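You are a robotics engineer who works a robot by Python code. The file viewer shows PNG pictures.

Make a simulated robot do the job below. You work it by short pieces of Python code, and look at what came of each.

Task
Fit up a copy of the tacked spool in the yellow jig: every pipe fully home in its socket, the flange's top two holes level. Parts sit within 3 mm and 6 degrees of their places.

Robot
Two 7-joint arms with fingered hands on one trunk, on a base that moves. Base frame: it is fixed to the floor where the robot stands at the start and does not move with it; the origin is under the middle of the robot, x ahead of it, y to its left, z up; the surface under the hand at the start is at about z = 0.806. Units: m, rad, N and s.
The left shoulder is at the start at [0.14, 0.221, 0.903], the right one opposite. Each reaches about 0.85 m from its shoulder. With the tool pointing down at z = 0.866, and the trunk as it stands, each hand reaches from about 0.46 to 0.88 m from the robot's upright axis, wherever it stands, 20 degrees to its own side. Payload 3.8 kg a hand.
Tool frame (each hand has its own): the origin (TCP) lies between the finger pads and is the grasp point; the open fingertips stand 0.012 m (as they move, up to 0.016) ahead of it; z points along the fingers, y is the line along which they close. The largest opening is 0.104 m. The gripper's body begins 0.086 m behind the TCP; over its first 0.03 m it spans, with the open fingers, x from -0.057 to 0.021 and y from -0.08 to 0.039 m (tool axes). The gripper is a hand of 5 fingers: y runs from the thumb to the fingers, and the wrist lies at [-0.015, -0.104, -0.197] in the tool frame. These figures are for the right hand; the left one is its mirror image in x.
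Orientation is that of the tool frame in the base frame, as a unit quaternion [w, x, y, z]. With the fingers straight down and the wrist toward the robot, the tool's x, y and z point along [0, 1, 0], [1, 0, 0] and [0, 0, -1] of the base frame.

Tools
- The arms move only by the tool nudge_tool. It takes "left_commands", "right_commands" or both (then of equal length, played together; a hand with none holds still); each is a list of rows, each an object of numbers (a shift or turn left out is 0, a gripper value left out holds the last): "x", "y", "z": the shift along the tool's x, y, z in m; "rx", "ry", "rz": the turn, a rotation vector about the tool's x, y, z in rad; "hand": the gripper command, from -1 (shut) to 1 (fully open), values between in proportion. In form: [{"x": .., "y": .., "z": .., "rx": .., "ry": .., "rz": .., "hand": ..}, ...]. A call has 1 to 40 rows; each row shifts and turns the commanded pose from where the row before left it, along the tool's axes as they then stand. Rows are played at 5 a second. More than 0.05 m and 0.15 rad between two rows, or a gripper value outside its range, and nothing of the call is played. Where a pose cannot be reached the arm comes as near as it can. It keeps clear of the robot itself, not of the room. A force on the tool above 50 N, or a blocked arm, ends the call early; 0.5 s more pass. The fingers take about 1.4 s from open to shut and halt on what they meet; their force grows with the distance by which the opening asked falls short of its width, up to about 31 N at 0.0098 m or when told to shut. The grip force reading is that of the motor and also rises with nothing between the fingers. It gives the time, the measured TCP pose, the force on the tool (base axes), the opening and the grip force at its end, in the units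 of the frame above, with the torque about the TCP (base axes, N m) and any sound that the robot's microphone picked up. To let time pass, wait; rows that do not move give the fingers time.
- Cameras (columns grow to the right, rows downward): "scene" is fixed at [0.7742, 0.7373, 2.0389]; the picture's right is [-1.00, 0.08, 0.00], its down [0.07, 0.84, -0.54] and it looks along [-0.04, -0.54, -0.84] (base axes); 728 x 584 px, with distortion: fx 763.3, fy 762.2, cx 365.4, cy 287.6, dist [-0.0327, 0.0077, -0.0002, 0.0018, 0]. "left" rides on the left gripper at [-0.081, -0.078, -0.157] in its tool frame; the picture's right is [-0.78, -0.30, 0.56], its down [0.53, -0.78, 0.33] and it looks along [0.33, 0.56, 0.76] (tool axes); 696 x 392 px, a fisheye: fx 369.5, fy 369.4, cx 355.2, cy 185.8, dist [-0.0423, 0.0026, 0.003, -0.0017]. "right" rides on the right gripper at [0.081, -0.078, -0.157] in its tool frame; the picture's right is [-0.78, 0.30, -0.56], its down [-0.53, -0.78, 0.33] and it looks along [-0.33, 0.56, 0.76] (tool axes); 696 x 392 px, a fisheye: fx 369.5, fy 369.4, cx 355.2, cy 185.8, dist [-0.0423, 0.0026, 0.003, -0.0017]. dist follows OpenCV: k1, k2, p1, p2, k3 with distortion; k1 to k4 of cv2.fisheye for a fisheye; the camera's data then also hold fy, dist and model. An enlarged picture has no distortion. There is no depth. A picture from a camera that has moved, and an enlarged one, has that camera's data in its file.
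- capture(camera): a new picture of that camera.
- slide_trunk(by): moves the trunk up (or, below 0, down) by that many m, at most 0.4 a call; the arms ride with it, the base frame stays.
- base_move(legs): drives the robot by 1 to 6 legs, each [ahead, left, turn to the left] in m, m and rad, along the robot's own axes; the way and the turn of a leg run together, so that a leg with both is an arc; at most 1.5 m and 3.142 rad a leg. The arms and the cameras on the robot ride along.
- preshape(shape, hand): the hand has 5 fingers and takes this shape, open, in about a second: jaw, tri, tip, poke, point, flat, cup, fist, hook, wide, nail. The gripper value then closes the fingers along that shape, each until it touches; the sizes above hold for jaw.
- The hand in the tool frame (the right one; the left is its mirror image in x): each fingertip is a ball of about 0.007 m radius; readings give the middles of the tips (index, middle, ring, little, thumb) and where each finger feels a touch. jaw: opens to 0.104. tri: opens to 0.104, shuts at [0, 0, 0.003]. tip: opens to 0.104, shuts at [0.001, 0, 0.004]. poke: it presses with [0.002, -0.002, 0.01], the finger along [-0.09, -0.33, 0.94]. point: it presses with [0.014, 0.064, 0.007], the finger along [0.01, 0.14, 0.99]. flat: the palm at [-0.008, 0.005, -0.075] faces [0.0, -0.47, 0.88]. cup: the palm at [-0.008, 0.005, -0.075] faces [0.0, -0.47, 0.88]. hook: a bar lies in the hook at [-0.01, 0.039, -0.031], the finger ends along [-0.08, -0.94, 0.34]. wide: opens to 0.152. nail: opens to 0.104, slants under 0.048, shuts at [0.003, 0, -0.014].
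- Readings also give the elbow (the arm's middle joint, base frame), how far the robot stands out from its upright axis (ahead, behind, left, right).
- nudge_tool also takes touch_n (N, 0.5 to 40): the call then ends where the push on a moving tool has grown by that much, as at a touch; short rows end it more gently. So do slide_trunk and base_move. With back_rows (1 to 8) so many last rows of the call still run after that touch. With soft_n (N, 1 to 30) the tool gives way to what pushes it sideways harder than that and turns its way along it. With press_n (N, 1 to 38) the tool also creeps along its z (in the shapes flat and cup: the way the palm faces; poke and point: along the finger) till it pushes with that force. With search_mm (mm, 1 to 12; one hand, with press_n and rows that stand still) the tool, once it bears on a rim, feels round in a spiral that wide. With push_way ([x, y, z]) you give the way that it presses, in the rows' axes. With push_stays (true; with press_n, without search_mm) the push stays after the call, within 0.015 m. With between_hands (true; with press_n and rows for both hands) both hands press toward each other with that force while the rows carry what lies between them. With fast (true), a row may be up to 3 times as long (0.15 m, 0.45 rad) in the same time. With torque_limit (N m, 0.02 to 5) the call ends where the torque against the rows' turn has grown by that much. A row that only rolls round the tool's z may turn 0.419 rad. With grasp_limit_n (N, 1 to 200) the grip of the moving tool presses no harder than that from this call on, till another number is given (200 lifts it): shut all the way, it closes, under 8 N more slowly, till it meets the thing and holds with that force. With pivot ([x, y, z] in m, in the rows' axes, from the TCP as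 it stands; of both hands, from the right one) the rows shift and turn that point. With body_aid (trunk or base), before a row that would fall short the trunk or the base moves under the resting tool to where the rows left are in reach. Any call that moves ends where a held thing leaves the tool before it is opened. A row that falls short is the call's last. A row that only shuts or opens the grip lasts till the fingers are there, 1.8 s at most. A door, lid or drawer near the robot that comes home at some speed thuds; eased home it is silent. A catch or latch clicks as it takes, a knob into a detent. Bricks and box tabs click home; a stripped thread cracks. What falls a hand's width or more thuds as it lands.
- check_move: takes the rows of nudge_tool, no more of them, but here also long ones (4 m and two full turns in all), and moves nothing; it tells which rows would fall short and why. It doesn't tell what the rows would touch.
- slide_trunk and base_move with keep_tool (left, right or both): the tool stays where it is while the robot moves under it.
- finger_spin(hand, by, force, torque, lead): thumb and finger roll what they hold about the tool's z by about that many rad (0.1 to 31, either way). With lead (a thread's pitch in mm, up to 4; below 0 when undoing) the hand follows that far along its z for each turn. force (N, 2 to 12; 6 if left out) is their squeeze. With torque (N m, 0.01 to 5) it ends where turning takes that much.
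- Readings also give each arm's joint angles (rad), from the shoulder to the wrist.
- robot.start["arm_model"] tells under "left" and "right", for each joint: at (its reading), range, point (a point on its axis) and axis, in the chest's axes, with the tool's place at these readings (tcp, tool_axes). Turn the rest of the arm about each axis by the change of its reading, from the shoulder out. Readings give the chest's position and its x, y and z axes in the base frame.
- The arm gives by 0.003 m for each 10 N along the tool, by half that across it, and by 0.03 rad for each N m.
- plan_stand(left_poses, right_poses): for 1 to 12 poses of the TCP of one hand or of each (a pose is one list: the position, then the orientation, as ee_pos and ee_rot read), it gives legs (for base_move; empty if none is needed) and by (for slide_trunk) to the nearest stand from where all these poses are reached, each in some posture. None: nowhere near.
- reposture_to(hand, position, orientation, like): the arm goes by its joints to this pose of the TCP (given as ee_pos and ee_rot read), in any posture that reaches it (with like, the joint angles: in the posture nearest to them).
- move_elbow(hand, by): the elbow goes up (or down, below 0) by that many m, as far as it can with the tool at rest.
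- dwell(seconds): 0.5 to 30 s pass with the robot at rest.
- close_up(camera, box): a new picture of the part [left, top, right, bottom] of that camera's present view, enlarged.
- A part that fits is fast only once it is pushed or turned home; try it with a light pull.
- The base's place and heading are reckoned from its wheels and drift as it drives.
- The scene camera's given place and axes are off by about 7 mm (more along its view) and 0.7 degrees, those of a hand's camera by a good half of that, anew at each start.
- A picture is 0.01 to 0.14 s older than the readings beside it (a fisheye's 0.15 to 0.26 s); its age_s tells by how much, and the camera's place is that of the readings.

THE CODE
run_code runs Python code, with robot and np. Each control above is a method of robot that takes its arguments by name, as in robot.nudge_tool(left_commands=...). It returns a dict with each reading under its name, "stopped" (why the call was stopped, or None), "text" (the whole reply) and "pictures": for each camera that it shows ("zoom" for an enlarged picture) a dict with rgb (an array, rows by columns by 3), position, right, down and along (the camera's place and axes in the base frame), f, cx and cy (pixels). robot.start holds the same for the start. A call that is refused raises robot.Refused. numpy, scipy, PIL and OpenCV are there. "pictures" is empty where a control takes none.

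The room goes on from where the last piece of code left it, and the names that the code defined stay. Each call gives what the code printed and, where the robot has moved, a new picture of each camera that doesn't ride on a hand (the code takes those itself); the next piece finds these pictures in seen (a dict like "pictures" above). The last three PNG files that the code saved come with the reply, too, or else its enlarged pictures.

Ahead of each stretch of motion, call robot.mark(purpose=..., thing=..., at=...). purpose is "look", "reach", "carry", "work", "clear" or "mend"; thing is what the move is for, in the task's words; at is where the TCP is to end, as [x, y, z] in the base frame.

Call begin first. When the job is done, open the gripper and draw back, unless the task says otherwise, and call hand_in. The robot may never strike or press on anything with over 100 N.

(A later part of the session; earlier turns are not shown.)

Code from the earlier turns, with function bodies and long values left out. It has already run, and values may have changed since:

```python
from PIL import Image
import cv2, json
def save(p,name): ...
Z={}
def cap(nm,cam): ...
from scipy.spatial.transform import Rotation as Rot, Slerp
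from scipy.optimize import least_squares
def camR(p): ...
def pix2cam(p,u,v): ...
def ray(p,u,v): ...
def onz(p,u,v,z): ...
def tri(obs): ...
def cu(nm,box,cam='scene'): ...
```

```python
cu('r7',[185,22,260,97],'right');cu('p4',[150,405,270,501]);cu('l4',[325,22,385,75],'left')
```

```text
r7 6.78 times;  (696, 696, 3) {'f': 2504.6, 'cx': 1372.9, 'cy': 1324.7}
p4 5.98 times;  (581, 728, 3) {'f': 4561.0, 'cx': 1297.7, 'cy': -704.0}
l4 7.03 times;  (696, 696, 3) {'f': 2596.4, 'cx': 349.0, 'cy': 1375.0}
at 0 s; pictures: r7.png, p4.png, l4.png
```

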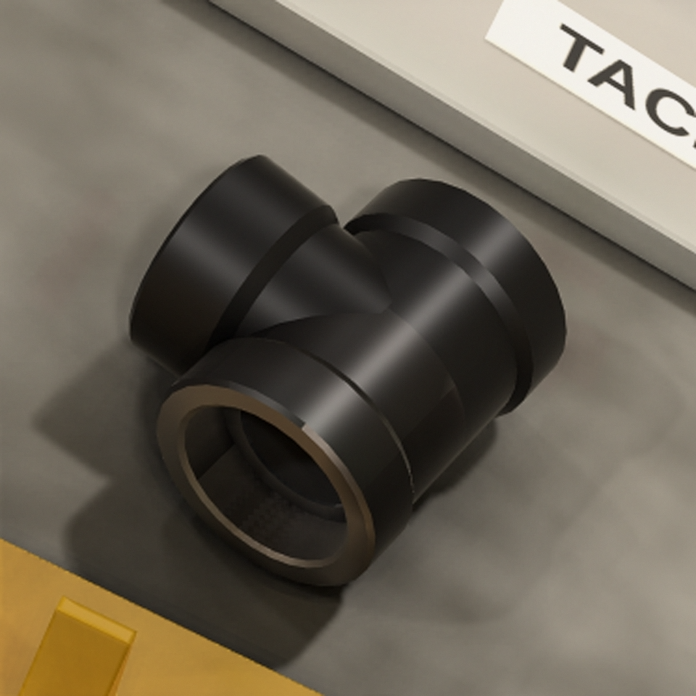

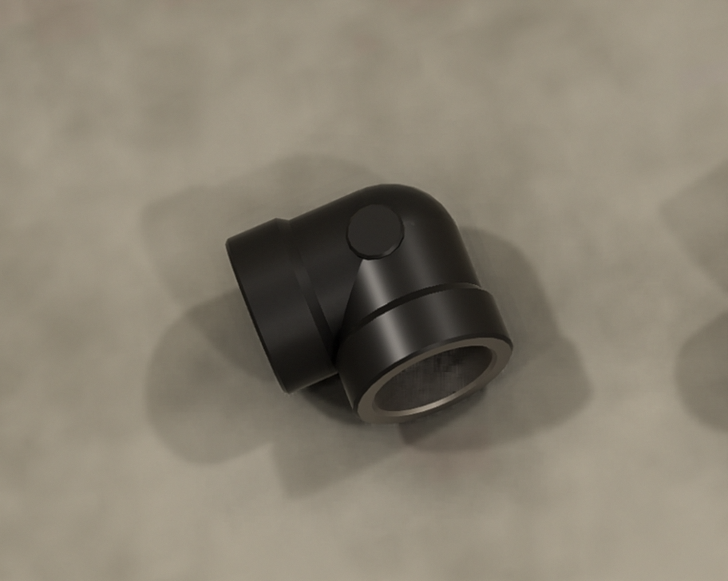

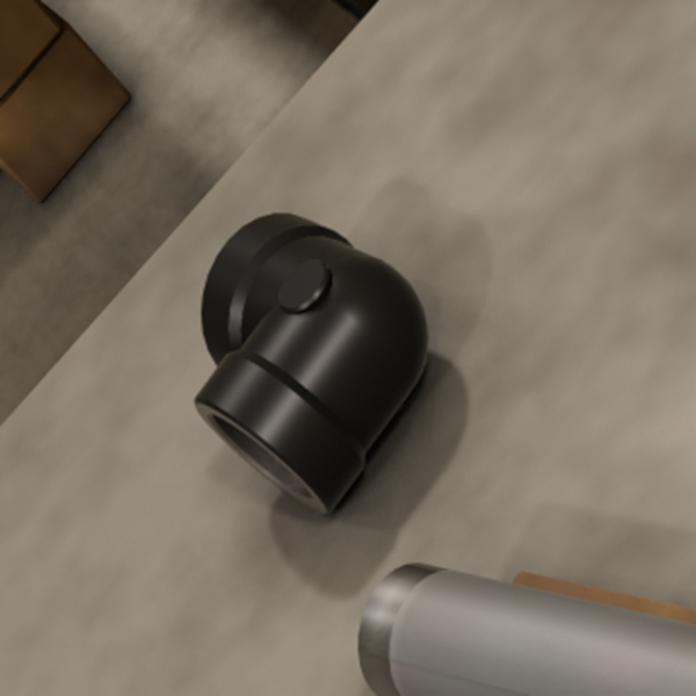

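```python
for k in Z:
    if 'cam' not in Z[k]:
        Z[k]['cam']='left' if (k.startswith('l')) else ('right' if (k=='right0' or (k[0]=='r' and k[1].isdigit())) else 'scene')
OBS=dict(
 B1=[('jig3',659,326),('r2',222,560),('l3',283,498)],
 C1=[('jig3',707,357),('r2',172,577),('l3',283,526)],
 C2=[('jig3',126,492),('r6',294,191),('l3',59,404)],
 L1=[('jig3',500,165),('r2',437,565),('l3',341,393)],
 L2=[('jig3',562,152),('r2',418,603),('l3',377,407)],
 L3=[('jig2',630,168),('r1',267,692),('l3',640,146)],
 V1b=[('jig3',283,255),('r6',481,529),('l3',208,366)],
 V1gf=[('jig3',235,208),('r6',526,415)],V1gr=[('jig3',228,181),('r6',570,434)],
 W1b=[('jig3',420,394),('r6',142,501),('l3',167,446)],W1t=[('jig3',424,352),('r6',137,442)],W1tr=[('jig3',386,243),('r6',348,530)],
 W1sr=[('jig3',323,285),('r6',382,498)],W1sf=[('jig3',360,395),('r6',187,416)],
 W2b=[('jig3',213,443),('r6',282,292)],W2sf=[('jig3',213,430),('r6',283,272)],W2sr=[('jig3',178,317),('r6',462,352)],
 W2tr=[('jig3',119,301),('r6',504,261)],W2tf=[('jig3',150,413),('r6',324,172)],
 V2b=[('jig2',473,473),('r4',79,424),('l3',327,261)],V2bl=[('jig2',368,495),('l3',281,251)],V2gf=[('jig2',420,417),('r4',153,290)],V2gr=[('jig2',412,388),('r4',205,312)],
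 V3gf=[('jig2',351,205),('r4',521,457)],V3gr=[('jig2',344,178),('r4',565,476)],
 TPl=[('jig2',314,215),('r4',527,405)],TPr=[('jig2',392,200),('r4',503,503)],
 P1b=[('jig2',475,361),('r4',248,544)],P1tf=[('jig2',476,183),('r4',415,391)],P1tr=[('jig2',467,153),('r4',474,416)],
 P2tf=[('jig2',290,222),('r4',478,152)],P2tr=[('jig2',280,190),('r4',535,182)],
 V4b=[('jig1',358,530),('r5',178,170),('l3',530,81)],V4gf=[('jig1',304,472),('r5',246,84)],V4gr=[('jig1',297,445),('r5',277,98)],
 EPfr=[('jig1',395,398),('r5',292,219)],EPrr=[('jig1',337,227),('r5',495,304)],EPfl=[('jig1',226,431),('r5',316,55)],EPb=[('jig1',396,468),('r5',230,248)],
 CPfl=[('jig1',543,310),('r5',335,429)],CPfr=[('jig1',658,288),('r5',316,568)],CPrr=[('jig1',640,241),('r5',381,588)],CPrl=[('jig1',524,262),('r5',394,447)],CPb=[('jig1',654,357),('r5',251,584)],
 V5b=[('jig1',522,398),('r5',257,416)],B2=[('jig1',599,234),('r5',407,616)],
 RB1=[('ref1',640,121),('r3',516,630)],RC=[('ref1',675,97),('r3',533,673)],RB2=[('ref',500,474),('r2',518,114)],
 small=[('jig2',42,324),('r3',93,514),('l3',230,108)],cap=[('p1',197,76),('r3',252,617),('l3',264,84)],
 H1=[('p3',242,62),('l2',490,124)],H2=[('p3',160,139),('l2',352,98)],H3=[('p3',252,220),('l2',306,217)],H4=[('p3',334,139),('l2',441,254)],
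 hub=[('p3',249,130),('l2',390,164),('l3',16,607)],red=[('p3',481,453),('l2',119,510)],boss=[('p4',375,230),('l4',301,285)],
 Rboss=[('ref1',211,148),('r3',577,248)],
)
CAL={c:np.zeros(6) for c in['scene','left','right']}
def campose(p,cal=None):
    c=(cal or CAL)[p['cam']];R0=camR(p)
    return np.array(p['position'])+R0@c[:3],R0@Rot.from_rotvec(c[3:]).as_matrix()
def ray(p,u,v):
    if isinstance(p,str): p=Z[p]
    o,R=campose(p);return o,R@pix2cam(p,u,v)
def proj(p,X,cal=None):
    if isinstance(p,str): p=Z[p]
    o,R=campose(p,cal);Y=(np.atleast_2d(X)-o)@R
    f=p['f'];fy=p.get('fy',f);K=np.array([[f,0,p['cx']],[0,fy,p['cy']],[0,0,1.]]);m=p.get('model')
    if m=='fisheye': uv=cv2.fisheye.projectPoints(Y[:,None,:].copy(),np.zeros(3),np.zeros(3),K,np.array(p['dist'],float))[0][:,0]
    elif m=='radial': uv=cv2.projectPoints(Y,np.zeros(3),np.zeros(3),K,np.array(p['dist'],float))[0][:,0]
    else: uv=np.c_[f*Y[:,0]/Y[:,2]+p['cx'],fy*Y[:,1]/Y[:,2]+p['cy']]
    return uv if np.ndim(X)>1 else uv[0]
PLATE=['C1','C2','L1','L2','L3','V1b','W1b','W2b','V2b','V2bl','P1b','V4b','EPb','CPb','V5b','RC']
def BA():
    names=list(OBS);X0=np.array([tri(OBS[n])[0] for n in names]);cams=list(CAL)
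    def res(x):
        cal={c:x[6*i:6*i+6] for i,c in enumerate(cams)};X=x[19:].reshape(-1,3);r=[]
        for n,P in zip(names,X):
            for (im,u,v) in OBS[n]: r+=list((proj(im,P,cal)-[u,v])/1.5)
            if n in PLATE: r.append((P[2]-x[18])/0.0004)
        for c in cams:
            s=(0.005,0.008) if c=='scene' else (0.0025,0.004)
            r+=list(cal[c][:3]/s[0])+list(cal[c][3:]/s[1])
        return np.array(r)
    x0=np.r_[np.concatenate([CAL[c] for c in cams]),0.818,X0.ravel()]
    s=least_squares(res,x0,loss='soft_l1',x_scale=1e-3)
    for i,c in enumerate(cams): CAL[c]=s.x[6*i:6*i+6].copy()
    return dict(zip(names,s.x[19:].reshape(-1,3))),s.x[18]
PT,zp=BA();print(CAL,zp)
for n in PT: print(n,PT[n],[np.round(proj(o[0],PT[n])-o[1:],1).tolist() for o in OBS[n]])
```

```text
{'scene': array([ 0.0043, -0.0018,  0.0002,  0.0015,  0.0031, -0.0129]), 'left': array([-0.0005,  0.0008,  0.0015,  0.0008, -0.0023,  0.0013]), 'right': array([ 0.0016, -0.0002,  0.    ,  0.0009,  0.0042,  0.0015])} 0.8111564040796927
B1 [ 0.5488 -0.0122  0.8154] [[0.9, 0.0], [0.9, -0.6], [-0.3, 0.4]]
C1 [ 0.533  -0.0012  0.8111] [[0.3, -0.4], [-0.2, -0.7], [0.1, -0.2]]
C2 [0.739  0.0394 0.811 ] [[1.3, -0.5], [0.5, -1.1], [-0.5, 0.2]]
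L1 [ 0.5967 -0.0865  0.8112] [[0.2, 0.0], [0.7, 0.3], [-0.6, 0.5]]
L2 [ 0.5737 -0.0907  0.8112] [[0.1, -0.0], [0.3, -0.0], [-0.1, 0.3]]
L3 [ 0.6353 -0.2833  0.8112] [[0.1, 0.6], [0.5, 0.4], [-0.2, -0.3]]
V1b [ 0.6781 -0.0537  0.8111] [[-0.6, -1.2], [-0.4, -0.1], [0.1, 1.8]]
V1gf [ 0.6959 -0.0504  0.8474] [[-0.3, -0.3], [-0.3, 0.1]]
V1gr [ 0.6977 -0.0615  0.8482] [[-1.0, -0.7], [-0.8, 0.3]]
W1b [0.6352 0.0079 0.8113] [[-0.4, 1.0], [0.3, 0.1], [1.4, 1.3]]
W1t [0.6354 0.0082 0.8405] [[-0.5, -0.3], [-0.3, 0.2]]
W1tr [ 0.6439 -0.0371  0.8401] [[0.3, 0.2], [0.2, -0.1]]
W1sr [ 0.6656 -0.033   0.8214] [[0.4, 0.3], [0.3, -0.2]]
W1sf [0.6571 0.012  0.8209] [[-0.8, -0.4], [-0.5, 0.3]]
W2b [0.7084 0.0223 0.8112] [[-0.3, 0.0], [-0.2, 0.2]]
W2sf [0.7085 0.0224 0.8205] [[-0.4, -0.3], [-0.3, 0.2]]
W2sr [ 0.7171 -0.0223  0.8225] [[0.9, 0.6], [0.7, -0.3]]
W2tr [ 0.7381 -0.0187  0.8413] [[-0.1, -0.0], [-0.1, 0.0]]
W2tf [0.7301 0.0264 0.8405] [[0.5, 0.3], [0.4, -0.2]]
V2b [ 0.6986 -0.1575  0.8111] [[-0.2, -0.3], [-0.4, -0.3], [0.9, -0.2]]
V2bl [ 0.7336 -0.1505  0.8112] [[-0.0, 0.4], [0.3, -0.5]]
V2gf [ 0.716  -0.1539  0.8478] [[0.4, 0.5], [0.4, -0.1]]
V2gr [ 0.718  -0.1654  0.8486] [[-0.1, -0.1], [-0.1, 0.0]]
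V3gf [ 0.7334 -0.2432  0.8478] [[0.1, 0.1], [0.1, -0.0]]
V3gr [ 0.7352 -0.2545  0.8487] [[-0.3, -0.4], [-0.4, 0.1]]
TPl [ 0.7459 -0.2386  0.8491] [[0.1, 0.2], [0.2, -0.0]]
TPr [ 0.7196 -0.2441  0.8481] [[0.2, 0.3], [0.2, -0.1]]
P1b [ 0.695  -0.2034  0.8113] [[-1.3, 0.2], [-0.3, 0.8]]
P1tf [ 0.6947 -0.2043  0.9027] [[0.4, 0.6], [0.4, -0.1]]
P1tr [ 0.6971 -0.2169  0.9034] [[-0.6, -0.8], [-0.6, 0.1]]
P2tf [ 0.7546 -0.1918  0.9033] [[0.3, 0.5], [0.4, -0.1]]
P2tr [ 0.7573 -0.2054  0.9031] [[-0.1, -0.1], [-0.1, 0.0]]
V4b [ 0.728  -0.3089  0.8111] [[-0.1, 0.2], [-0.2, -0.1], [0.3, -0.5]]
V4gf [ 0.7462 -0.3054  0.8472] [[-0.3, -0.6], [-0.6, 0.1]]
V4gr [ 0.7479 -0.3168  0.8481] [[-0.2, -0.4], [-0.4, 0.1]]
EPfr [ 0.7132 -0.3367  0.8473] [[-0.2, -0.4], [-0.4, 0.1]]
EPrr [ 0.7287 -0.4177  0.8478] [[-0.1, -0.2], [-0.2, 0.0]]
EPfl [ 0.7718 -0.3247  0.8477] [[0.1, 0.3], [0.3, -0.0]]
EPb [ 0.7133 -0.3362  0.8112] [[-0.7, 0.2], [-0.3, 0.7]]
CPfl [ 0.6589 -0.3743  0.8471] [[-0.1, -0.1], [-0.1, 0.0]]
CPfr [ 0.6177 -0.3825  0.8467] [[-0.0, -0.1], [-0.1, 0.0]]
CPrr [ 0.6221 -0.4055  0.8469] [[-0.3, -0.7], [-0.7, 0.1]]
CPrl [ 0.6638 -0.3958  0.8482] [[0.4, 1.1], [1.1, -0.1]]
CPb [ 0.6175 -0.3829  0.8111] [[0.5, -0.4], [-0.0, -0.5]]
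V5b [ 0.6665 -0.366   0.8112] [[-0.5, 0.3], [-0.0, 0.5]]
B2 [ 0.6325 -0.4397  0.8142] [[0.7, 2.2], [2.1, -0.2]]
RB1 [ 0.9973 -0.3672  0.8149] [[0.3, 1.0], [1.8, -0.1]]
RC [ 0.986  -0.3826  0.811 ] [[0.3, -2.0], [-1.0, -1.1]]
RB2 [0.9139 0.0598 0.8151] [[0.3, 0.3], [0.4, -0.1]]
small [ 0.8354 -0.1794  0.8742] [[-0.2, -0.6], [-0.4, 0.2], [-0.6, 0.1]]
cap [ 0.8969 -0.2551  0.8206] [[0.4, -0.5], [0.3, 0.3], [-2.5, 0.3]]
H1 [0.575  0.1363 0.8143] [[-0.2, -0.3], [-0.1, 0.3]]
H2 [0.6174 0.1733 0.8154] [[0.1, 0.1], [0.0, -0.1]]
H3 [0.5806 0.2157 0.8156] [[0.1, 0.1], [0.0, -0.1]]
H4 [0.538  0.179  0.8157] [[0.5, 0.5], [0.2, -0.6]]
hub [0.5777 0.1755 0.8242] [[-0.1, -0.1], [0.6, -0.3], [-2.5, 1.0]]
red [0.5015 0.3369 0.8384] [[-0.2, -0.1], [-0.0, 0.2]]
boss [0.9784 0.2564 0.842 ] [[0.3, 0.6], [0.2, -0.5]]
Rboss [ 1.1227 -0.2943  0.8932] [[-0.0, -0.2], [-0.2, 0.0]]
at 0 s; pictures: none, as the robot has not moved
```

```python
def Rz(a): return Rot.from_euler('z',a).as_matrix()
g=np.array([PT[n] for n in['V1gf','V1gr','V2gf','V2gr','V3gf','V3gr','V4gf','V4gr']])
d=np.linalg.svd(g[:,:2]-g[:,:2].mean(0))[2][0];d*=np.sign(d[1])
JY=np.arctan2(-d[0],d[1]);JO=(PT['V2gr']+PT['V3gf'])/2;JO[2]=zp
print(np.degrees(JY),JO)
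toJ=lambda P:(np.array(P)-JO)@Rz(JY)
frJ=lambda p:JO+np.array(p)@Rz(JY).T
for n in PT: print(n,np.round(1000*toJ(PT[n]),1))
for nm,o,z in [('wallf',('jig1',202,386),None)]: pass
print('wall bottom',[np.round(1000*toJ(onz('jig1',u,v,zp)),1) for u,v in[(210,504),(225,502),(412,418),(541,379)]])
print('plate corners',[np.round(1000*toJ(onz('jig1',u,v,zp)),1) for u,v in[(64,320),(626,212)]])
print('V5 groove',[np.round(1000*toJ(onz('r5',u,v,zp+.037)),1) for u,v in[(384,293),(370,413)]])
# ref frame
rp=[onz('ref1',75,212,zp),onz('ref1',675,97,zp),onz('ref3',195,557,zp),onz('ref',522,490,zp)]
print(rp,np.linalg.norm(rp[0]-rp[1]),np.linalg.norm(rp[0]-rp[2]),np.degrees(np.arctan2(*(rp[0]-rp[2])[:2]*[1,-1])))
```

```text
11.1075235057599 [ 0.7257 -0.2043  0.8112]
B1 [-136.6  222.6    4.2]
C1 [-149.9  236.4   -0.1]
C2 [ 60.  236.6  -0.2]
L1 [-103.9  140.5    0. ]
L2 [-127.3  140.8    0. ]
L3 [-103.9  -60.1    0. ]
V1b [-17.7 157.   -0. ]
V1gf [  0.4 156.7  36.3]
V1gr [  0.1 145.5  37. ]
W1b [-47.9 225.7   0.2]
W1t [-47.7 225.9  29.4]
W1tr [-48.1 179.9  28.9]
W1sr [-26.  179.7  10.2]
W1sf [-25.7 225.5   9.7]
W2b [ 26.7 225.7   0. ]
W2sf [ 26.9 225.8   9.3]
W2sr [ 26.7 180.2  11.3]
W2tr [ 47.9 179.7  30.1]
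W2tf [ 48.7 225.5  29.4]
V2b [-17.6  51.1  -0.1]
V2bl [18.1 51.2  0. ]
V2gf [ 0.2 51.3 36.6]
V2gr [-0.  39.7 37.4]
V3gf [  0.  -39.7  36.7]
V3gr [ -0.3 -51.1  37.5]
TPl [ 13.2 -37.6  37.9]
TPr [-13.6 -37.9  37. ]
P1b [-29.9   6.8   0.2]
P1tf [-30.4   5.9  91.6]
P1tr [-30.5  -6.8  92.2]
P2tf [30.8  6.7 92.1]
P2tr [30.8 -7.2 91.9]
V4b [ -17.9 -103.    -0. ]
V4gf [   0.6 -103.2   36. ]
V4gr [   0.2 -114.7   36.9]
EPfr [ -37.8 -127.5   36.2]
EPrr [ -38.1 -210.    36.7]
EPfl [  22.  -127.    36.5]
EPb [ -37.6 -127.1    0.1]
CPfl [ -98.3 -154.    35.9]
CPfr [-140.3 -154.1   35.5]
CPrr [-140.4 -177.4   35.7]
CPrl [ -97.6 -176.    37.1]
CPb [-140.6 -154.4   -0.1]
V5b [ -89.2 -147.2    0.1]
B2 [-136.8 -213.     3. ]
RB1 [ 235.1 -212.2    3.7]
RC [ 221.1 -225.1   -0.1]
RB2 [235.6 222.9   3.9]
small [112.5   3.3  63. ]
cap [158.2 -82.9   9.4]
H1 [-82.3 363.3   3.1]
H2 [-33.6 391.4   4.2]
H3 [-61.5 440.1   4.4]
H4 [-110.4  412.3    4.5]
hub [-72.1 401.2  13.1]
red [-115.7  574.2   27.3]
boss [336.8 403.4  30.9]
Rboss [ 372.2 -164.8   82.1]
wall bottom [array([  29.1, -127.7,    0. ]), array([  23.8, -127.3,    0. ]), array([ -49.2, -148.3,    0. ]), array([ -98.4, -154.4,    0. ])]
plate corners [array([  59.8, -225.2,    0. ]), array([-150.4, -224.9,    0. ])]
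V5 groove [array([ -50., -165.,   37.]), array([ -90. , -165.3,   37. ])]
[array([ 1.1925, -0.3414,  0.8112]), array([ 0.9861, -0.3815,  0.8112]), array([1.1033, 0.1121, 0.8112]), array([0.8973, 0.0728, 0.8112])] 0.21030020663756638 0.4621725586626339 11.133664953710204
at 0 s; pictures: none, as the robot has not moved
```

```python
from scipy.ndimage import map_coordinates,gaussian_filter
def unit(v): v=np.array(v,float);return v/np.linalg.norm(v)
def basis(a):
    a=unit(a);h=np.array([0,0,1.]) if abs(a[2])<.8 else np.array([1.,0,0])
    e1=unit(np.cross(h,a));return e1,np.cross(a,e1)
def circle(c,a,r,t0=0,t1=2*np.pi,n=48):
    e1,e2=basis(a);t=np.linspace(t0,t1,n)
    return np.array(c)+r*(np.outer(np.cos(t),e1)+np.outer(np.sin(t),e2))
def cyl(im,A,B,r,ends=(1,1),sides=True,ch=0.0):
    o,_=campose(Z[im]);A=np.array(A);B=np.array(B);a=unit(B-A);e1,e2=basis(a)
    v=o-A;vx,vy=v@e1,v@e2;D=np.hypot(vx,vy);t=np.arctan2(vy,vx);h=np.arccos(min(1,r/D))
    out=[]
    if sides:
        for s in(-1,1):
            off=r*(np.cos(t+s*h)*e1+np.sin(t+s*h)*e2)
            out.append(np.linspace(A+off+.1*(B-A),B+off-.1*(B-A),20))
    for C,sg,e in((A,-1,ends[0]),(B,1,ends[1])):
        if not e: continue
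        if (o-C)@a*sg>0: out.append(circle(C,a,r-ch,t+h+.15,t+2*np.pi-h-.15,24))
        else: out.append(circle(C-sg*a*ch,a,r,t-h+.15,t+h-.15,24))
    return out
def draw(im,curves,name=None,col=(255,0,0),img=None):
    I=np.ascontiguousarray(Z[im]['rgb'].astype(np.uint8).copy()) if img is None else img
    for c in curves:
        uv=proj(im,np.atleast_2d(c))
        if np.abs(uv).max()>1e5: continue
        if len(uv)==1: cv2.circle(I,tuple(np.int32(uv[0]*16).tolist()),40,col,1,cv2.LINE_AA,4)
        else: cv2.polylines(I,[np.int32(uv*16)],False,col,1,cv2.LINE_AA,4)
    if name: Image.fromarray(I).save(name)
    return I
_sm={}
def smooth(im):
    k=(im,id(Z[im]['rgb']))
    if k not in _sm: _sm[k]=np.stack([gaussian_filter(np.log(Z[im]['rgb'][...,c].astype(float)+25),0.9) for c in range(3)])
    return _sm[k]
def edgefit(model,x0,ims,rng=(10,6,4,3),prior=None,verbose=True,thr=0.012):
    x=np.array(x0,float)
    for R_ in rng:
        data=[]
        for im in ims:
            S=smooth(im);H,W=S.shape[1:]
            for k,c in enumerate(model(x,im)):
                uv=proj(im,c);t=np.gradient(uv,axis=0);t/=np.linalg.norm(t,axis=1)[:,None]+1e-9;n=np.c_[-t[:,1],t[:,0]]
                s=np.arange(-R_-1,R_+1.01,.25);P=uv[:,None,:]+s[None,:,None]*n[:,None,:]
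                val=np.stack([map_coordinates(S[ch],[P[...,1],P[...,0]],order=1,mode='nearest') for ch in range(3)])
                gm=np.sqrt((np.gradient(val,.25,axis=2)**2).mean(0))*np.exp(-.5*(s/(1.3*R_))**2)
                j=gm[:,4:-4].argmax(1)+4;best=gm[np.arange(len(j)),j]
                ok=(best>thr)&(uv[:,0]>3)&(uv[:,0]<W-4)&(uv[:,1]>3)&(uv[:,1]<H-4)
                data.append((im,k,uv+s[j][:,None]*n,n,ok))
        def res(x):
            cur={im:model(x,im) for im in ims}
            r=[(((proj(im,cur[im][k])-q)*n).sum(1))[ok] for im,k,q,n,ok in data]
            if prior is not None: r.append(np.atleast_1d(prior(x)))
            return np.concatenate(r)
        s_=least_squares(res,x,loss='cauchy',f_scale=0.8,x_scale=1e-3);x=s_.x
    if verbose: print('  edgefit n',len(s_.fun),'med',np.median(np.abs(s_.fun)).round(2),'inl',(np.abs(s_.fun)<1.5).mean().round(2))
    return x
def sheet(imgs,name,cols=None):
    cols=cols or len(imgs);h=max(i.shape[0] for i in imgs);w=max(i.shape[1] for i in imgs);rows=-(-len(imgs)//cols)
    S=np.zeros((rows*h,cols*w,3),np.uint8)
    for k,i in enumerate(imgs): S[k//cols*h:k//cols*h+i.shape[0],k%cols*w:k%cols*w+i.shape[1]]=i
    Image.fromarray(S).save(name)
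PIPE={}
o1=[];o2=[]
for nm,(a,b) in dict(long=([('p2',430,66),('l1',507,345)],[('p2',111,284),('l1',236,279)]),short=([('p2',436,216),('l1',371,438)],[('p2',267,340),('l1',232,395)]),mid=([('p2',552,299),('l1',335,563)],[('p2',318,471),('l1',155,488)])).items():
    A=tri(a)[0];B=tri(b)[0]
    m=lambda x,im:cyl(im,[x[0],x[1],x[4]],[x[2],x[3],x[4]],x[5],ch=0.0008)
    x=edgefit(m,[A[0],A[1],B[0],B[1],(A[2]+B[2])/2,.0167],['p2','l1'])
    PIPE[nm]=x;print(nm,x,np.hypot(x[0]-x[2],x[1]-x[3]),np.degrees(np.arctan2(x[3]-x[1],x[2]-x[0])))
    o1+=m(x,'p2');o2+=m(x,'l1')
sheet([draw('p2',o1),draw('l1',o2)],'o.png')
```

```text
edgefit n 176 med 0.31 inl 0.86
long [0.7322 0.1901 0.8637 0.2758 0.8291 0.0167] 0.15696869913194222 33.08199556219146
  edgefit n 175 med 0.49 inl 0.8
short [0.733  0.2575 0.8036 0.3033 0.8259 0.0186] 0.08414657147859181 32.98559386993683
  edgefit n 172 med 0.24 inl 0.94
mid [0.6909 0.2943 0.7874 0.357  0.8271 0.0168] 0.11513320676120946 33.02712350788713
at 0 s; pictures: o.png
```

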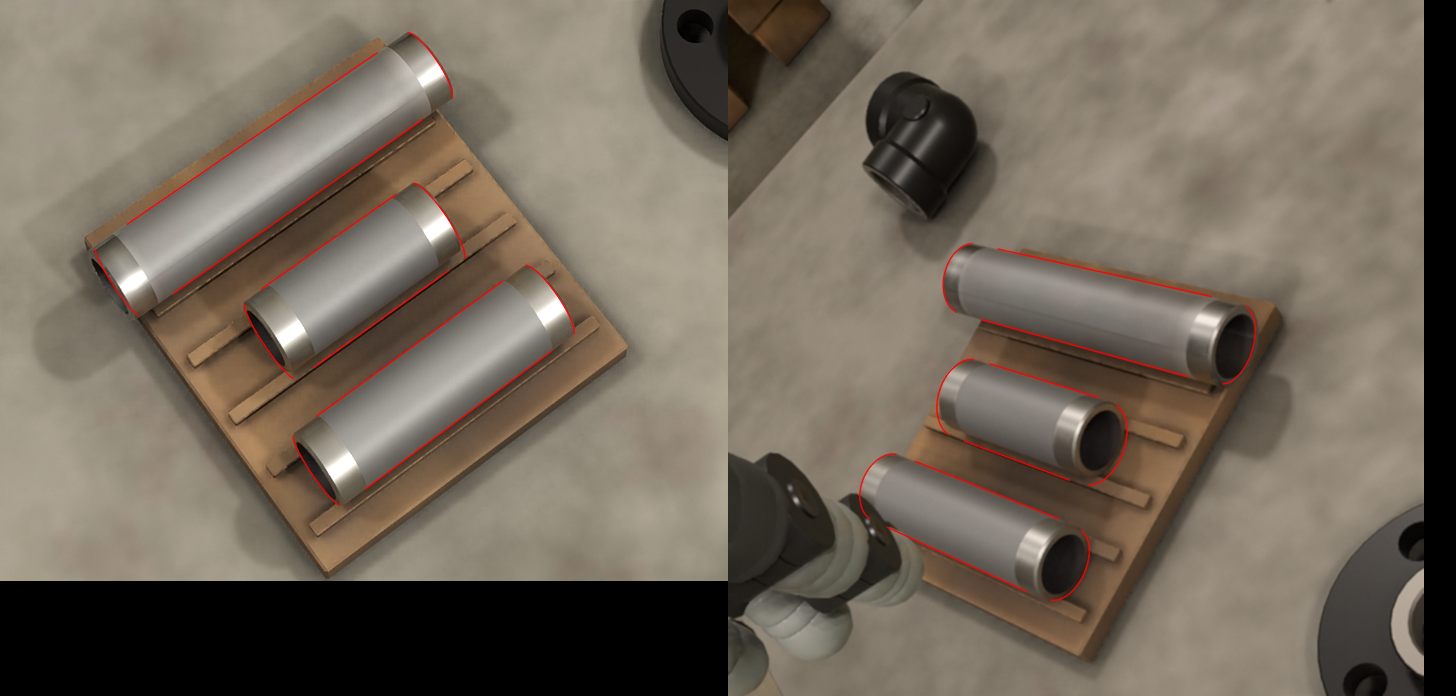

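```python
ZT=zp-0.012
up=np.array([0,0,1.])
def hd(a): return np.array([np.cos(a),np.sin(a),0])
def facing(im,C,a): return (campose(Z[im])[0]-C)@a>0
# pipes again, radius fixed
for nm,L in dict(long=.160,short=.085,mid=.115).items():
    x=PIPE[nm];c=[(x[0]+x[2])/2,(x[1]+x[3])/2,.8278]
    if nm=='long': c[0]+=.0013;c[1]+=.0008
    if nm=='short': c[1]-=.001
    m=lambda x,im:cyl(im,x[:3]-hd(x[3])*x[4]/2,x[:3]+hd(x[3])*x[4]/2,.0167,ch=0.0008)
    x=edgefit(m,c+[np.radians(33),L],['p2','l1'],rng=(4,3,2));PIPE[nm+'_']=x;print(nm,x,np.degrees(x[3]))
# tee
def tee_m(x,im):
    c=x[:3];out=[]
    for a in(hd(x[3]),-hd(x[3]),hd(x[3]+np.pi/2)):
        F=c+a*x[4]
        out+=cyl(im,F-a*.015,F,x[5],ends=(0,1),ch=.001)
        if facing(im,F,a): out.append(circle(F,a,x[6]))
    return out
c=tri([('p1',361,443),('r7',375,365)])[0];print(c)
TEE=edgefit(tee_m,[c[0],c[1],ZT+.023,np.radians(-3),.038,.023,.0175],['p1','r7'],rng=(14,10,6,4,3));print('tee',TEE,np.degrees(TEE[3]))
sheet([draw('p1',tee_m(TEE,'p1')),draw('r7',tee_m(TEE,'r7'))],'o1.png')
def elb_m(x,im):
    c=x[:3];out=[]
    for a in(hd(x[3]),hd(x[3]+np.pi/2)):
        F=c+a*x[4]
        out+=cyl(im,F-a*.015,F,x[5],ends=(0,1),ch=.001)
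        if facing(im,F,a): out.append(circle(F,a,.0175))
    out.append(circle(c+up*x[6],up,.0085))
    return out
ELB=edgefit(elb_m,[*PT['boss'][:2],PT['boss'][2]-.0225,np.radians(20),.038,.023,.0225],['p4','l4'],rng=(14,10,6,4,3));print('elbow',ELB,np.degrees(ELB[3]))
sheet([draw('p4',elb_m(ELB,'p4')),draw('l4',elb_m(ELB,'l4'))],'o2.png')
def stand(x,im): return cyl(im,[x[0],x[1],x[4]],[x[0],x[1],x[2]],x[3],ch=.0007)
SM=edgefit(stand,[*PT['small'],.01065,ZT],['jig2','r1','p1']);print('small',SM)
CP=edgefit(stand,[*PT['cap'],.023,ZT],['p1','r1','r3']);print('cap',CP)
b=onz('jig1',371,166,ZT)
NP=edgefit(lambda x,im:stand([x[0],x[1],x[2],.0167,ZT],im),[b[0],b[1],ZT+.06],['jig1'],rng=(20,10,6,3));print('nipple',NP,NP[2]-ZT)
sheet([draw('r1',stand(SM,'r1')+stand(CP,'r1')),draw('jig1',stand([*NP,.0167,ZT],'jig1'))],'o3.png')
```

```text
edgefit n 176 med 0.24 inl 0.95
long [0.7993 0.2329 0.8269 0.5761 0.1602] 33.007783758552506
  edgefit n 176 med 0.26 inl 0.98
short [0.7692 0.2792 0.827  0.5765 0.0851] 33.03371610016284
  edgefit n 170 med 0.24 inl 0.99
mid [0.7391 0.3256 0.827  0.5762 0.1153] 33.01381648341927
[ 0.8278 -0.0493  0.8241]
  edgefit n 527 med 0.61 inl 0.77
tee [ 0.8272 -0.0504  0.8215 -0.0308  0.0384  0.023   0.017 ] -1.7647358224877383
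Traceback (most recent call last):
  File "code13", line 32, in <module>
    ELB=edgefit(elb_m,[*PT['boss'][:2],PT['boss'][2]-.0225,np.radians(20),.038,.023,.0225],['p4','l4'],rng=(14,10,6,4,3));print('elbow',ELB,np.degrees(ELB[3]))
  File "code12", line 56, in edgefit
    s_=least_squares(res,x,loss='cauchy',f_scale=0.8,x_scale=1e-3);x=s_.x
  File "code12", line 53, in res
    r=[(((proj(im,cur[im][k])-q)*n).sum(1))[ok] for im,k,q,n,ok in data]
          ~~~~~~~~~~~~~~~~~~~^~
ValueError: operands could not be broadcast together with shapes (48,2) (20,2)
at 0 s; pictures: o1.png
```

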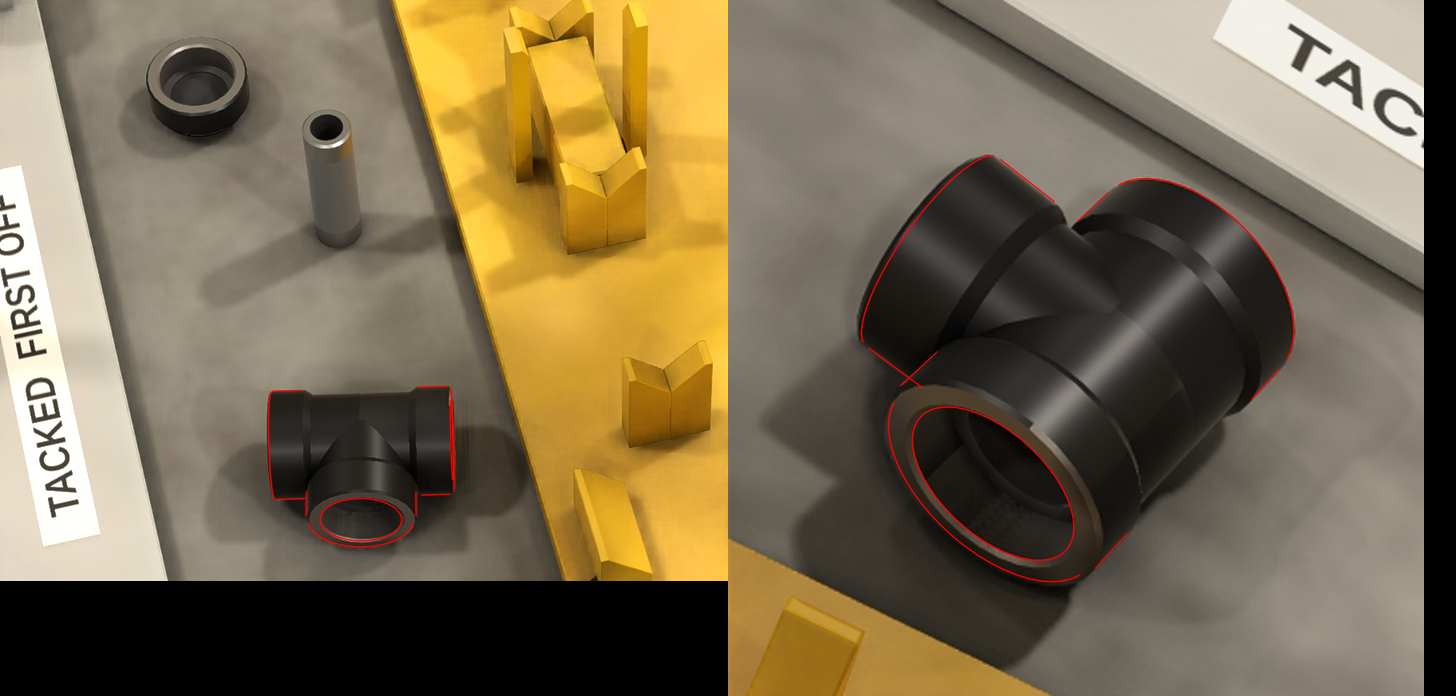

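```python
def elb_m(x,im):
    c=x[:3];out=[]
    for k,a in enumerate((hd(x[3]),hd(x[3]+np.pi/2))):
        F=c+a*x[4]
        out+=cyl(im,F-a*.015,F,x[5],ends=(0,1),ch=.001)
        if k==1: out.append(circle(F,a,.0172))
    out.append(circle(c+up*x[6],up,.0085))
    return out
ELB=edgefit(elb_m,[*PT['boss'][:2],PT['boss'][2]-.0225,np.radians(20),.038,.023,.0225],['p4','l4'],rng=(14,10,6,4,3));print('elbow',ELB,np.degrees(ELB[3]))
sheet([draw('p4',elb_m(ELB,'p4')),draw('l4',elb_m(ELB,'l4'))],'o2.png')
def stand(x,im): return cyl(im,[x[0],x[1],x[4]],[x[0],x[1],x[2]],x[3],ch=.0007)
SM=edgefit(stand,[*PT['small'],.01065,ZT],['jig2','r1','p1']);print('small',SM)
CP=edgefit(stand,[*PT['cap'],.023,ZT],['p1','r1','r3']);print('cap',CP)
b=onz('jig1',371,166,ZT)
NP=edgefit(lambda x,im:stand([x[0],x[1],x[2],.0167,ZT],im),[b[0],b[1],ZT+.06],['jig1'],rng=(20,10,6,3));print('nipple',NP,NP[2]-ZT)
sheet([draw('r1',stand(SM,'r1')+stand(CP,'r1')),draw('jig1',stand([*NP,.0167,ZT],'jig1'))],'o3.png')
def fl_m(x,im):
    c=np.array([x[0],x[1],0]);out=cyl(im,c+up*x[2],c+up*x[3],x[4],sides=False,ch=.0005)
    out+=[circle(c+up*x[5],up,x[6]),circle(c+up*x[5],up,x[7])]
    out+=[circle(c+up*x[3]+hd(x[8]+k*np.pi/2)*x[9],up,x[10],n=16) for k in range(4)]
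    return out
FL=edgefit(fl_m,[.5777,.1755,.801,.8152,.054,.8245,.0235,.0175,np.radians(-4),.0397,.0079],['p3','l2']);print('flange',FL,np.degrees(FL[8]))
def red_m(x,im):
    c=np.array([x[0],x[1],0]);return cyl(im,c+up*x[2],c+up*x[3],x[4],ends=(1,0),ch=.001)+[circle(c+up*x[5],up,x[6]),circle(c+up*x[5],up,x[7])]
RD=edgefit(red_m,[.5015,.3369,ZT,ZT+.016,.023,.8384,.015,.0112],['p3','l2']);print('red',RD)
sheet([draw('p3',fl_m(FL,'p3')+red_m(RD,'p3')),draw('l2',fl_m(FL,'l2')+red_m(RD,'l2'))],'o1.png')
```

```text
edgefit n 417 med 0.71 inl 0.72
elbow [0.9796 0.2561 0.8193 0.3928 0.0385 0.023  0.0211] 22.50526644259451
  edgefit n 264 med 0.25 inl 0.86
small [ 0.8357 -0.1792  0.8708  0.0105  0.799 ]
  edgefit n 262 med 0.5 inl 0.83
cap [ 0.8973 -0.2553  0.8145  0.0228  0.8033]
  edgefit n 88 med 0.26 inl 0.82
nipple [ 0.7132 -0.4913  0.8513] 0.05214619926595654
  edgefit n 416 med 0.27 inl 0.94
flange [ 0.5777  0.1762  0.8019  0.8146  0.0544  0.8261  0.0238  0.0173 -0.0729  0.0399  0.0077] -4.177217827589742
  edgefit n 320 med 0.32 inl 0.91
red [0.5016 0.337  0.7973 1.1341 0.0223 0.8376 0.0156 0.0109]
at 0 s; pictures: o2.png, o3.png, o1.png
```

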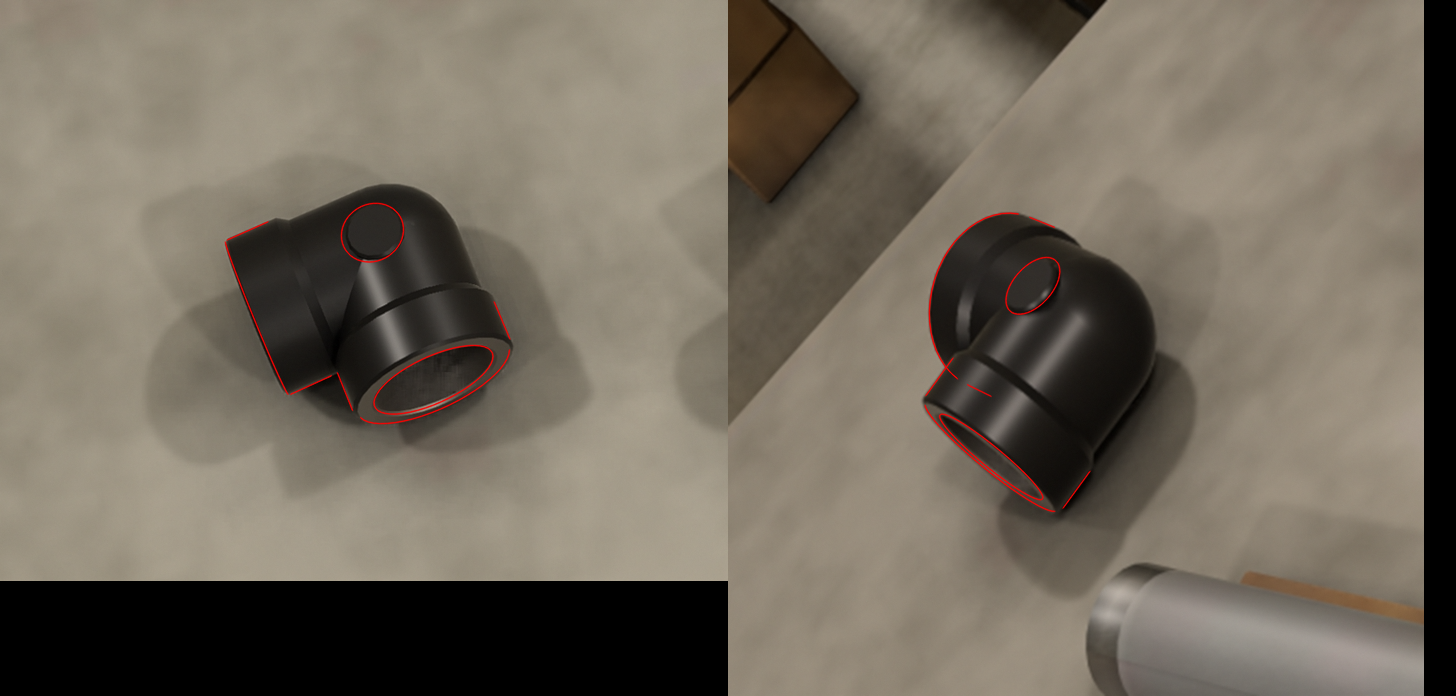

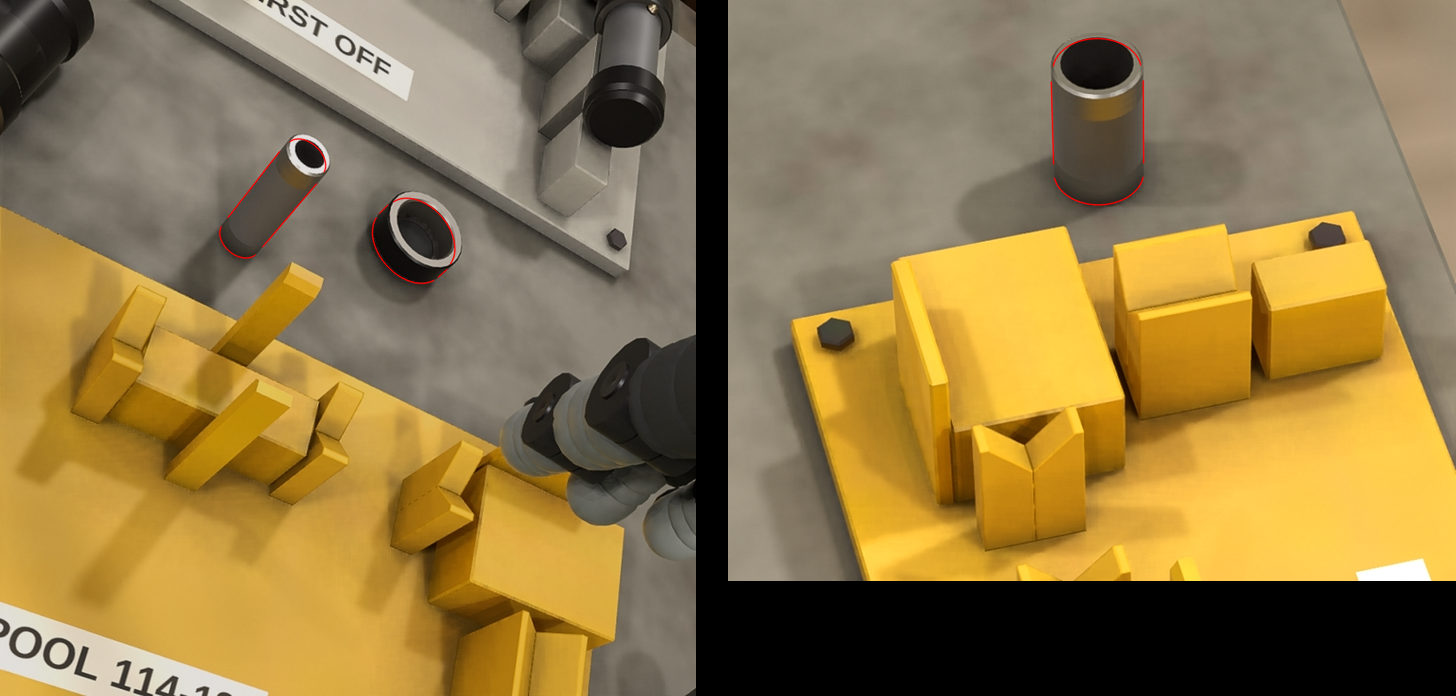

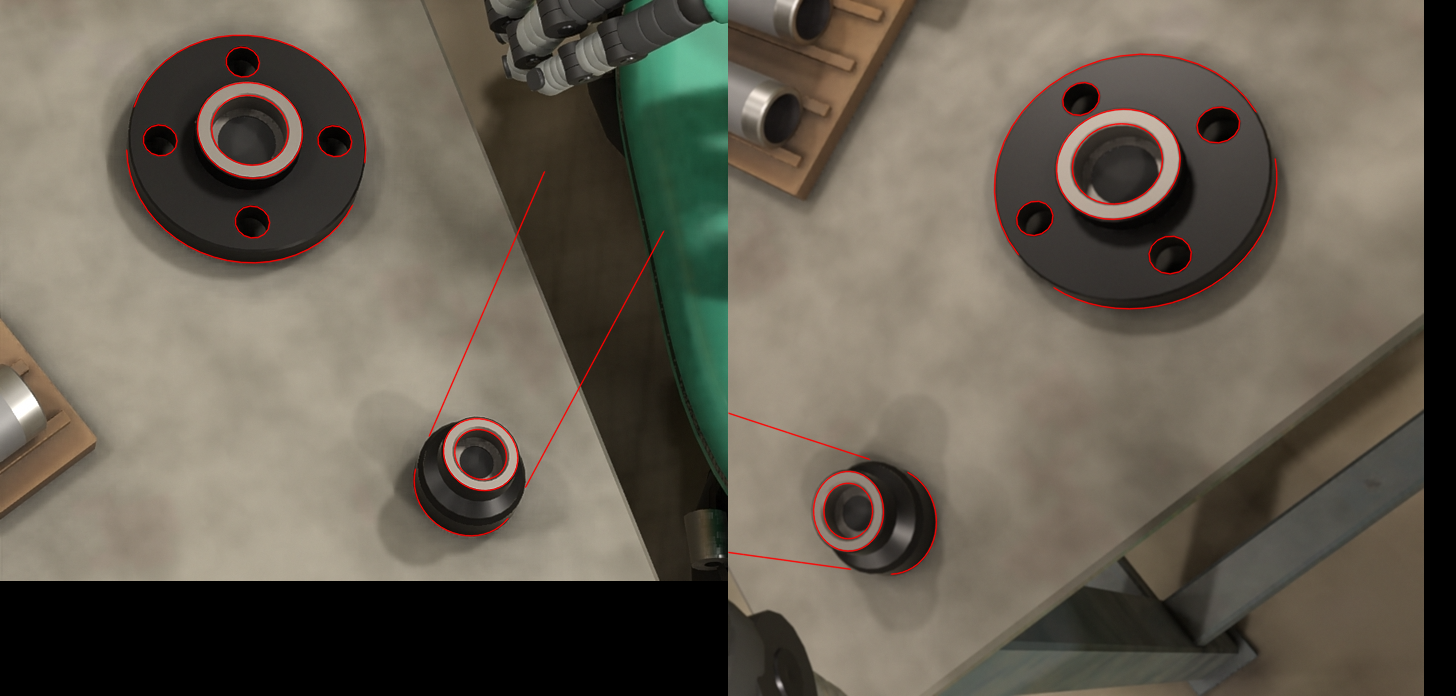

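```python
RO=frJ([.3715,0.0,0]);frR=lambda p:RO+np.array(p)@Rz(JY).T
JX=Rz(JY)[:,0];JYv=Rz(JY)[:,1]
AX=0.060
def spool(fr,im,parts=None,d=None):
    X=fr([1,0,0])-fr([0,0,0]);Y=fr([0,1,0])-fr([0,0,0]);P=lambda *p:fr(np.array(p)/1000)
    o={}
    o['tee']=[circle(P(0,38,60),Y,.022),circle(P(0,-38,60),Y,.022),circle(P(0,0,98),up,.022)]
    o['flange']=[circle(P(0,197.4,60),Y,.0535),circle(P(0,199,60),Y,.0254)]+[circle(P(sx*28.07,197.4,60+sz*28.07),Y,.0079,n=16) for sx in(-1,1) for sz in(-1,1)]
    o['elbow']=[circle(P(0,-127,60),Y,.022),circle(P(-38,-165,60),X,.022)]
    o['cap']=[circle(P(-97,-165,60),X,.022),circle(P(-119,-165,60),X,.019)]
    o['red']=[circle(P(0,0,127),up,.022),circle(P(0,0,166),up,.0156)]
    o['small']=[circle(P(0,0,231),up,.010)]
    return sum([o[k] for k in (parts or o)],[])
sheet([draw(i,spool(frR,i)) for i in['ref1','ref2']],'o1.png')
sheet([draw(i,spool(frR,i)) for i in['ref3','r3']],'o2.png')
```

```text
at 0 s; pictures: o1.png, o2.png
```

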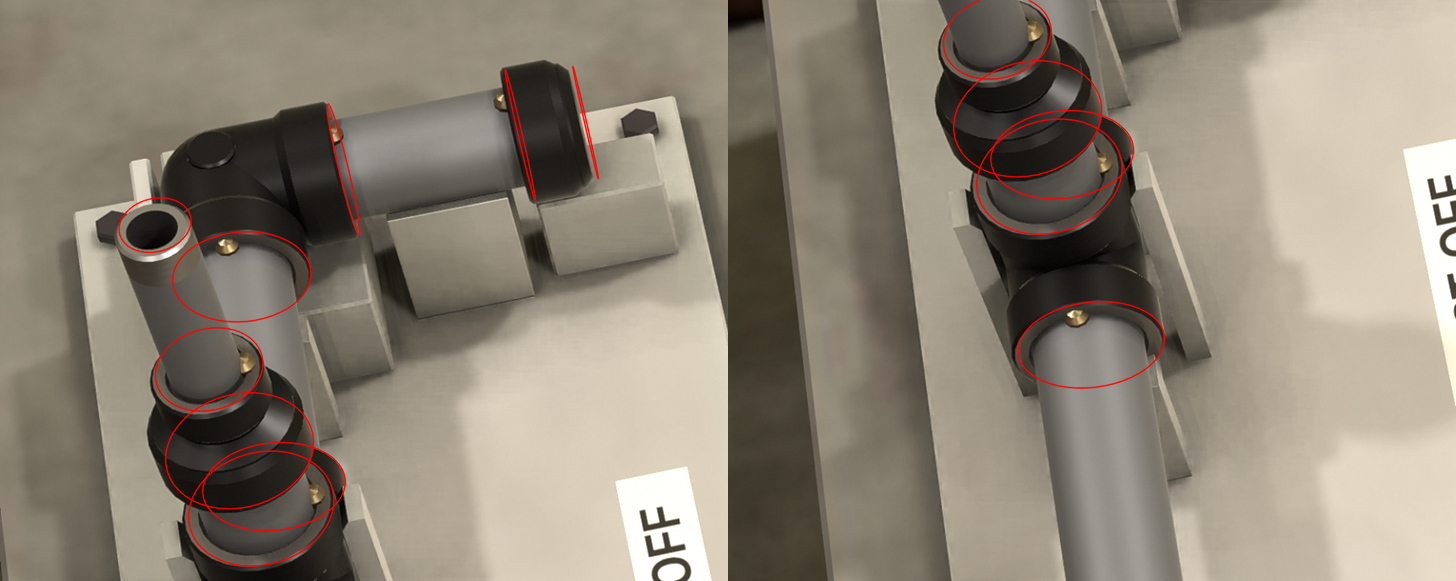

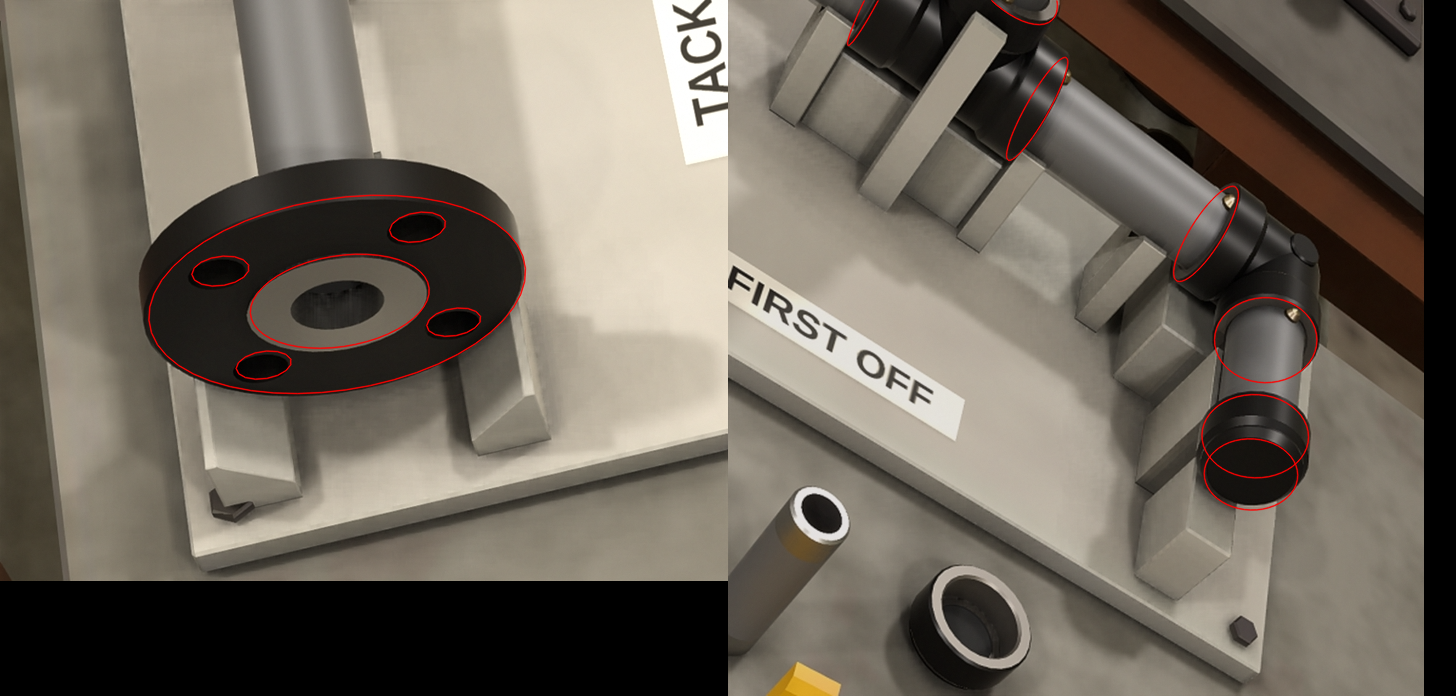

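```python
cu('rb',[440,300,728,584]);cu('rh',[405,10,555,130]);cu('lh',[495,255,665,391])
for u,v in[(553,516),(352,17),(92,63)]: print(np.round(1000*toJ(onz('s0',u,v,ZT))))
print(np.round(1000*toJ(onz('s0',190,583,ZT))),np.round(1000*toJ([0,0,0])))
```

```text
rb 2.02 times;  (581, 728, 3) {'f': 1543.2, 'cx': -39.1, 'cy': -25.2}
rh 4.79 times;  (581, 728, 3) {'f': 3654.4, 'cx': -186.3, 'cy': 1337.4}
lh 4.25 times;  (581, 728, 3) {'f': 3243.2, 'cx': -550.0, 'cy': 139.2}
[-176.  653.  -12.]
[-177. -645.  -12.]
[ 469. -640.  -12.]
[410. 604. -12.] [-673.  340. -811.]
at 0 s; pictures: rb.png, rh.png, lh.png
```

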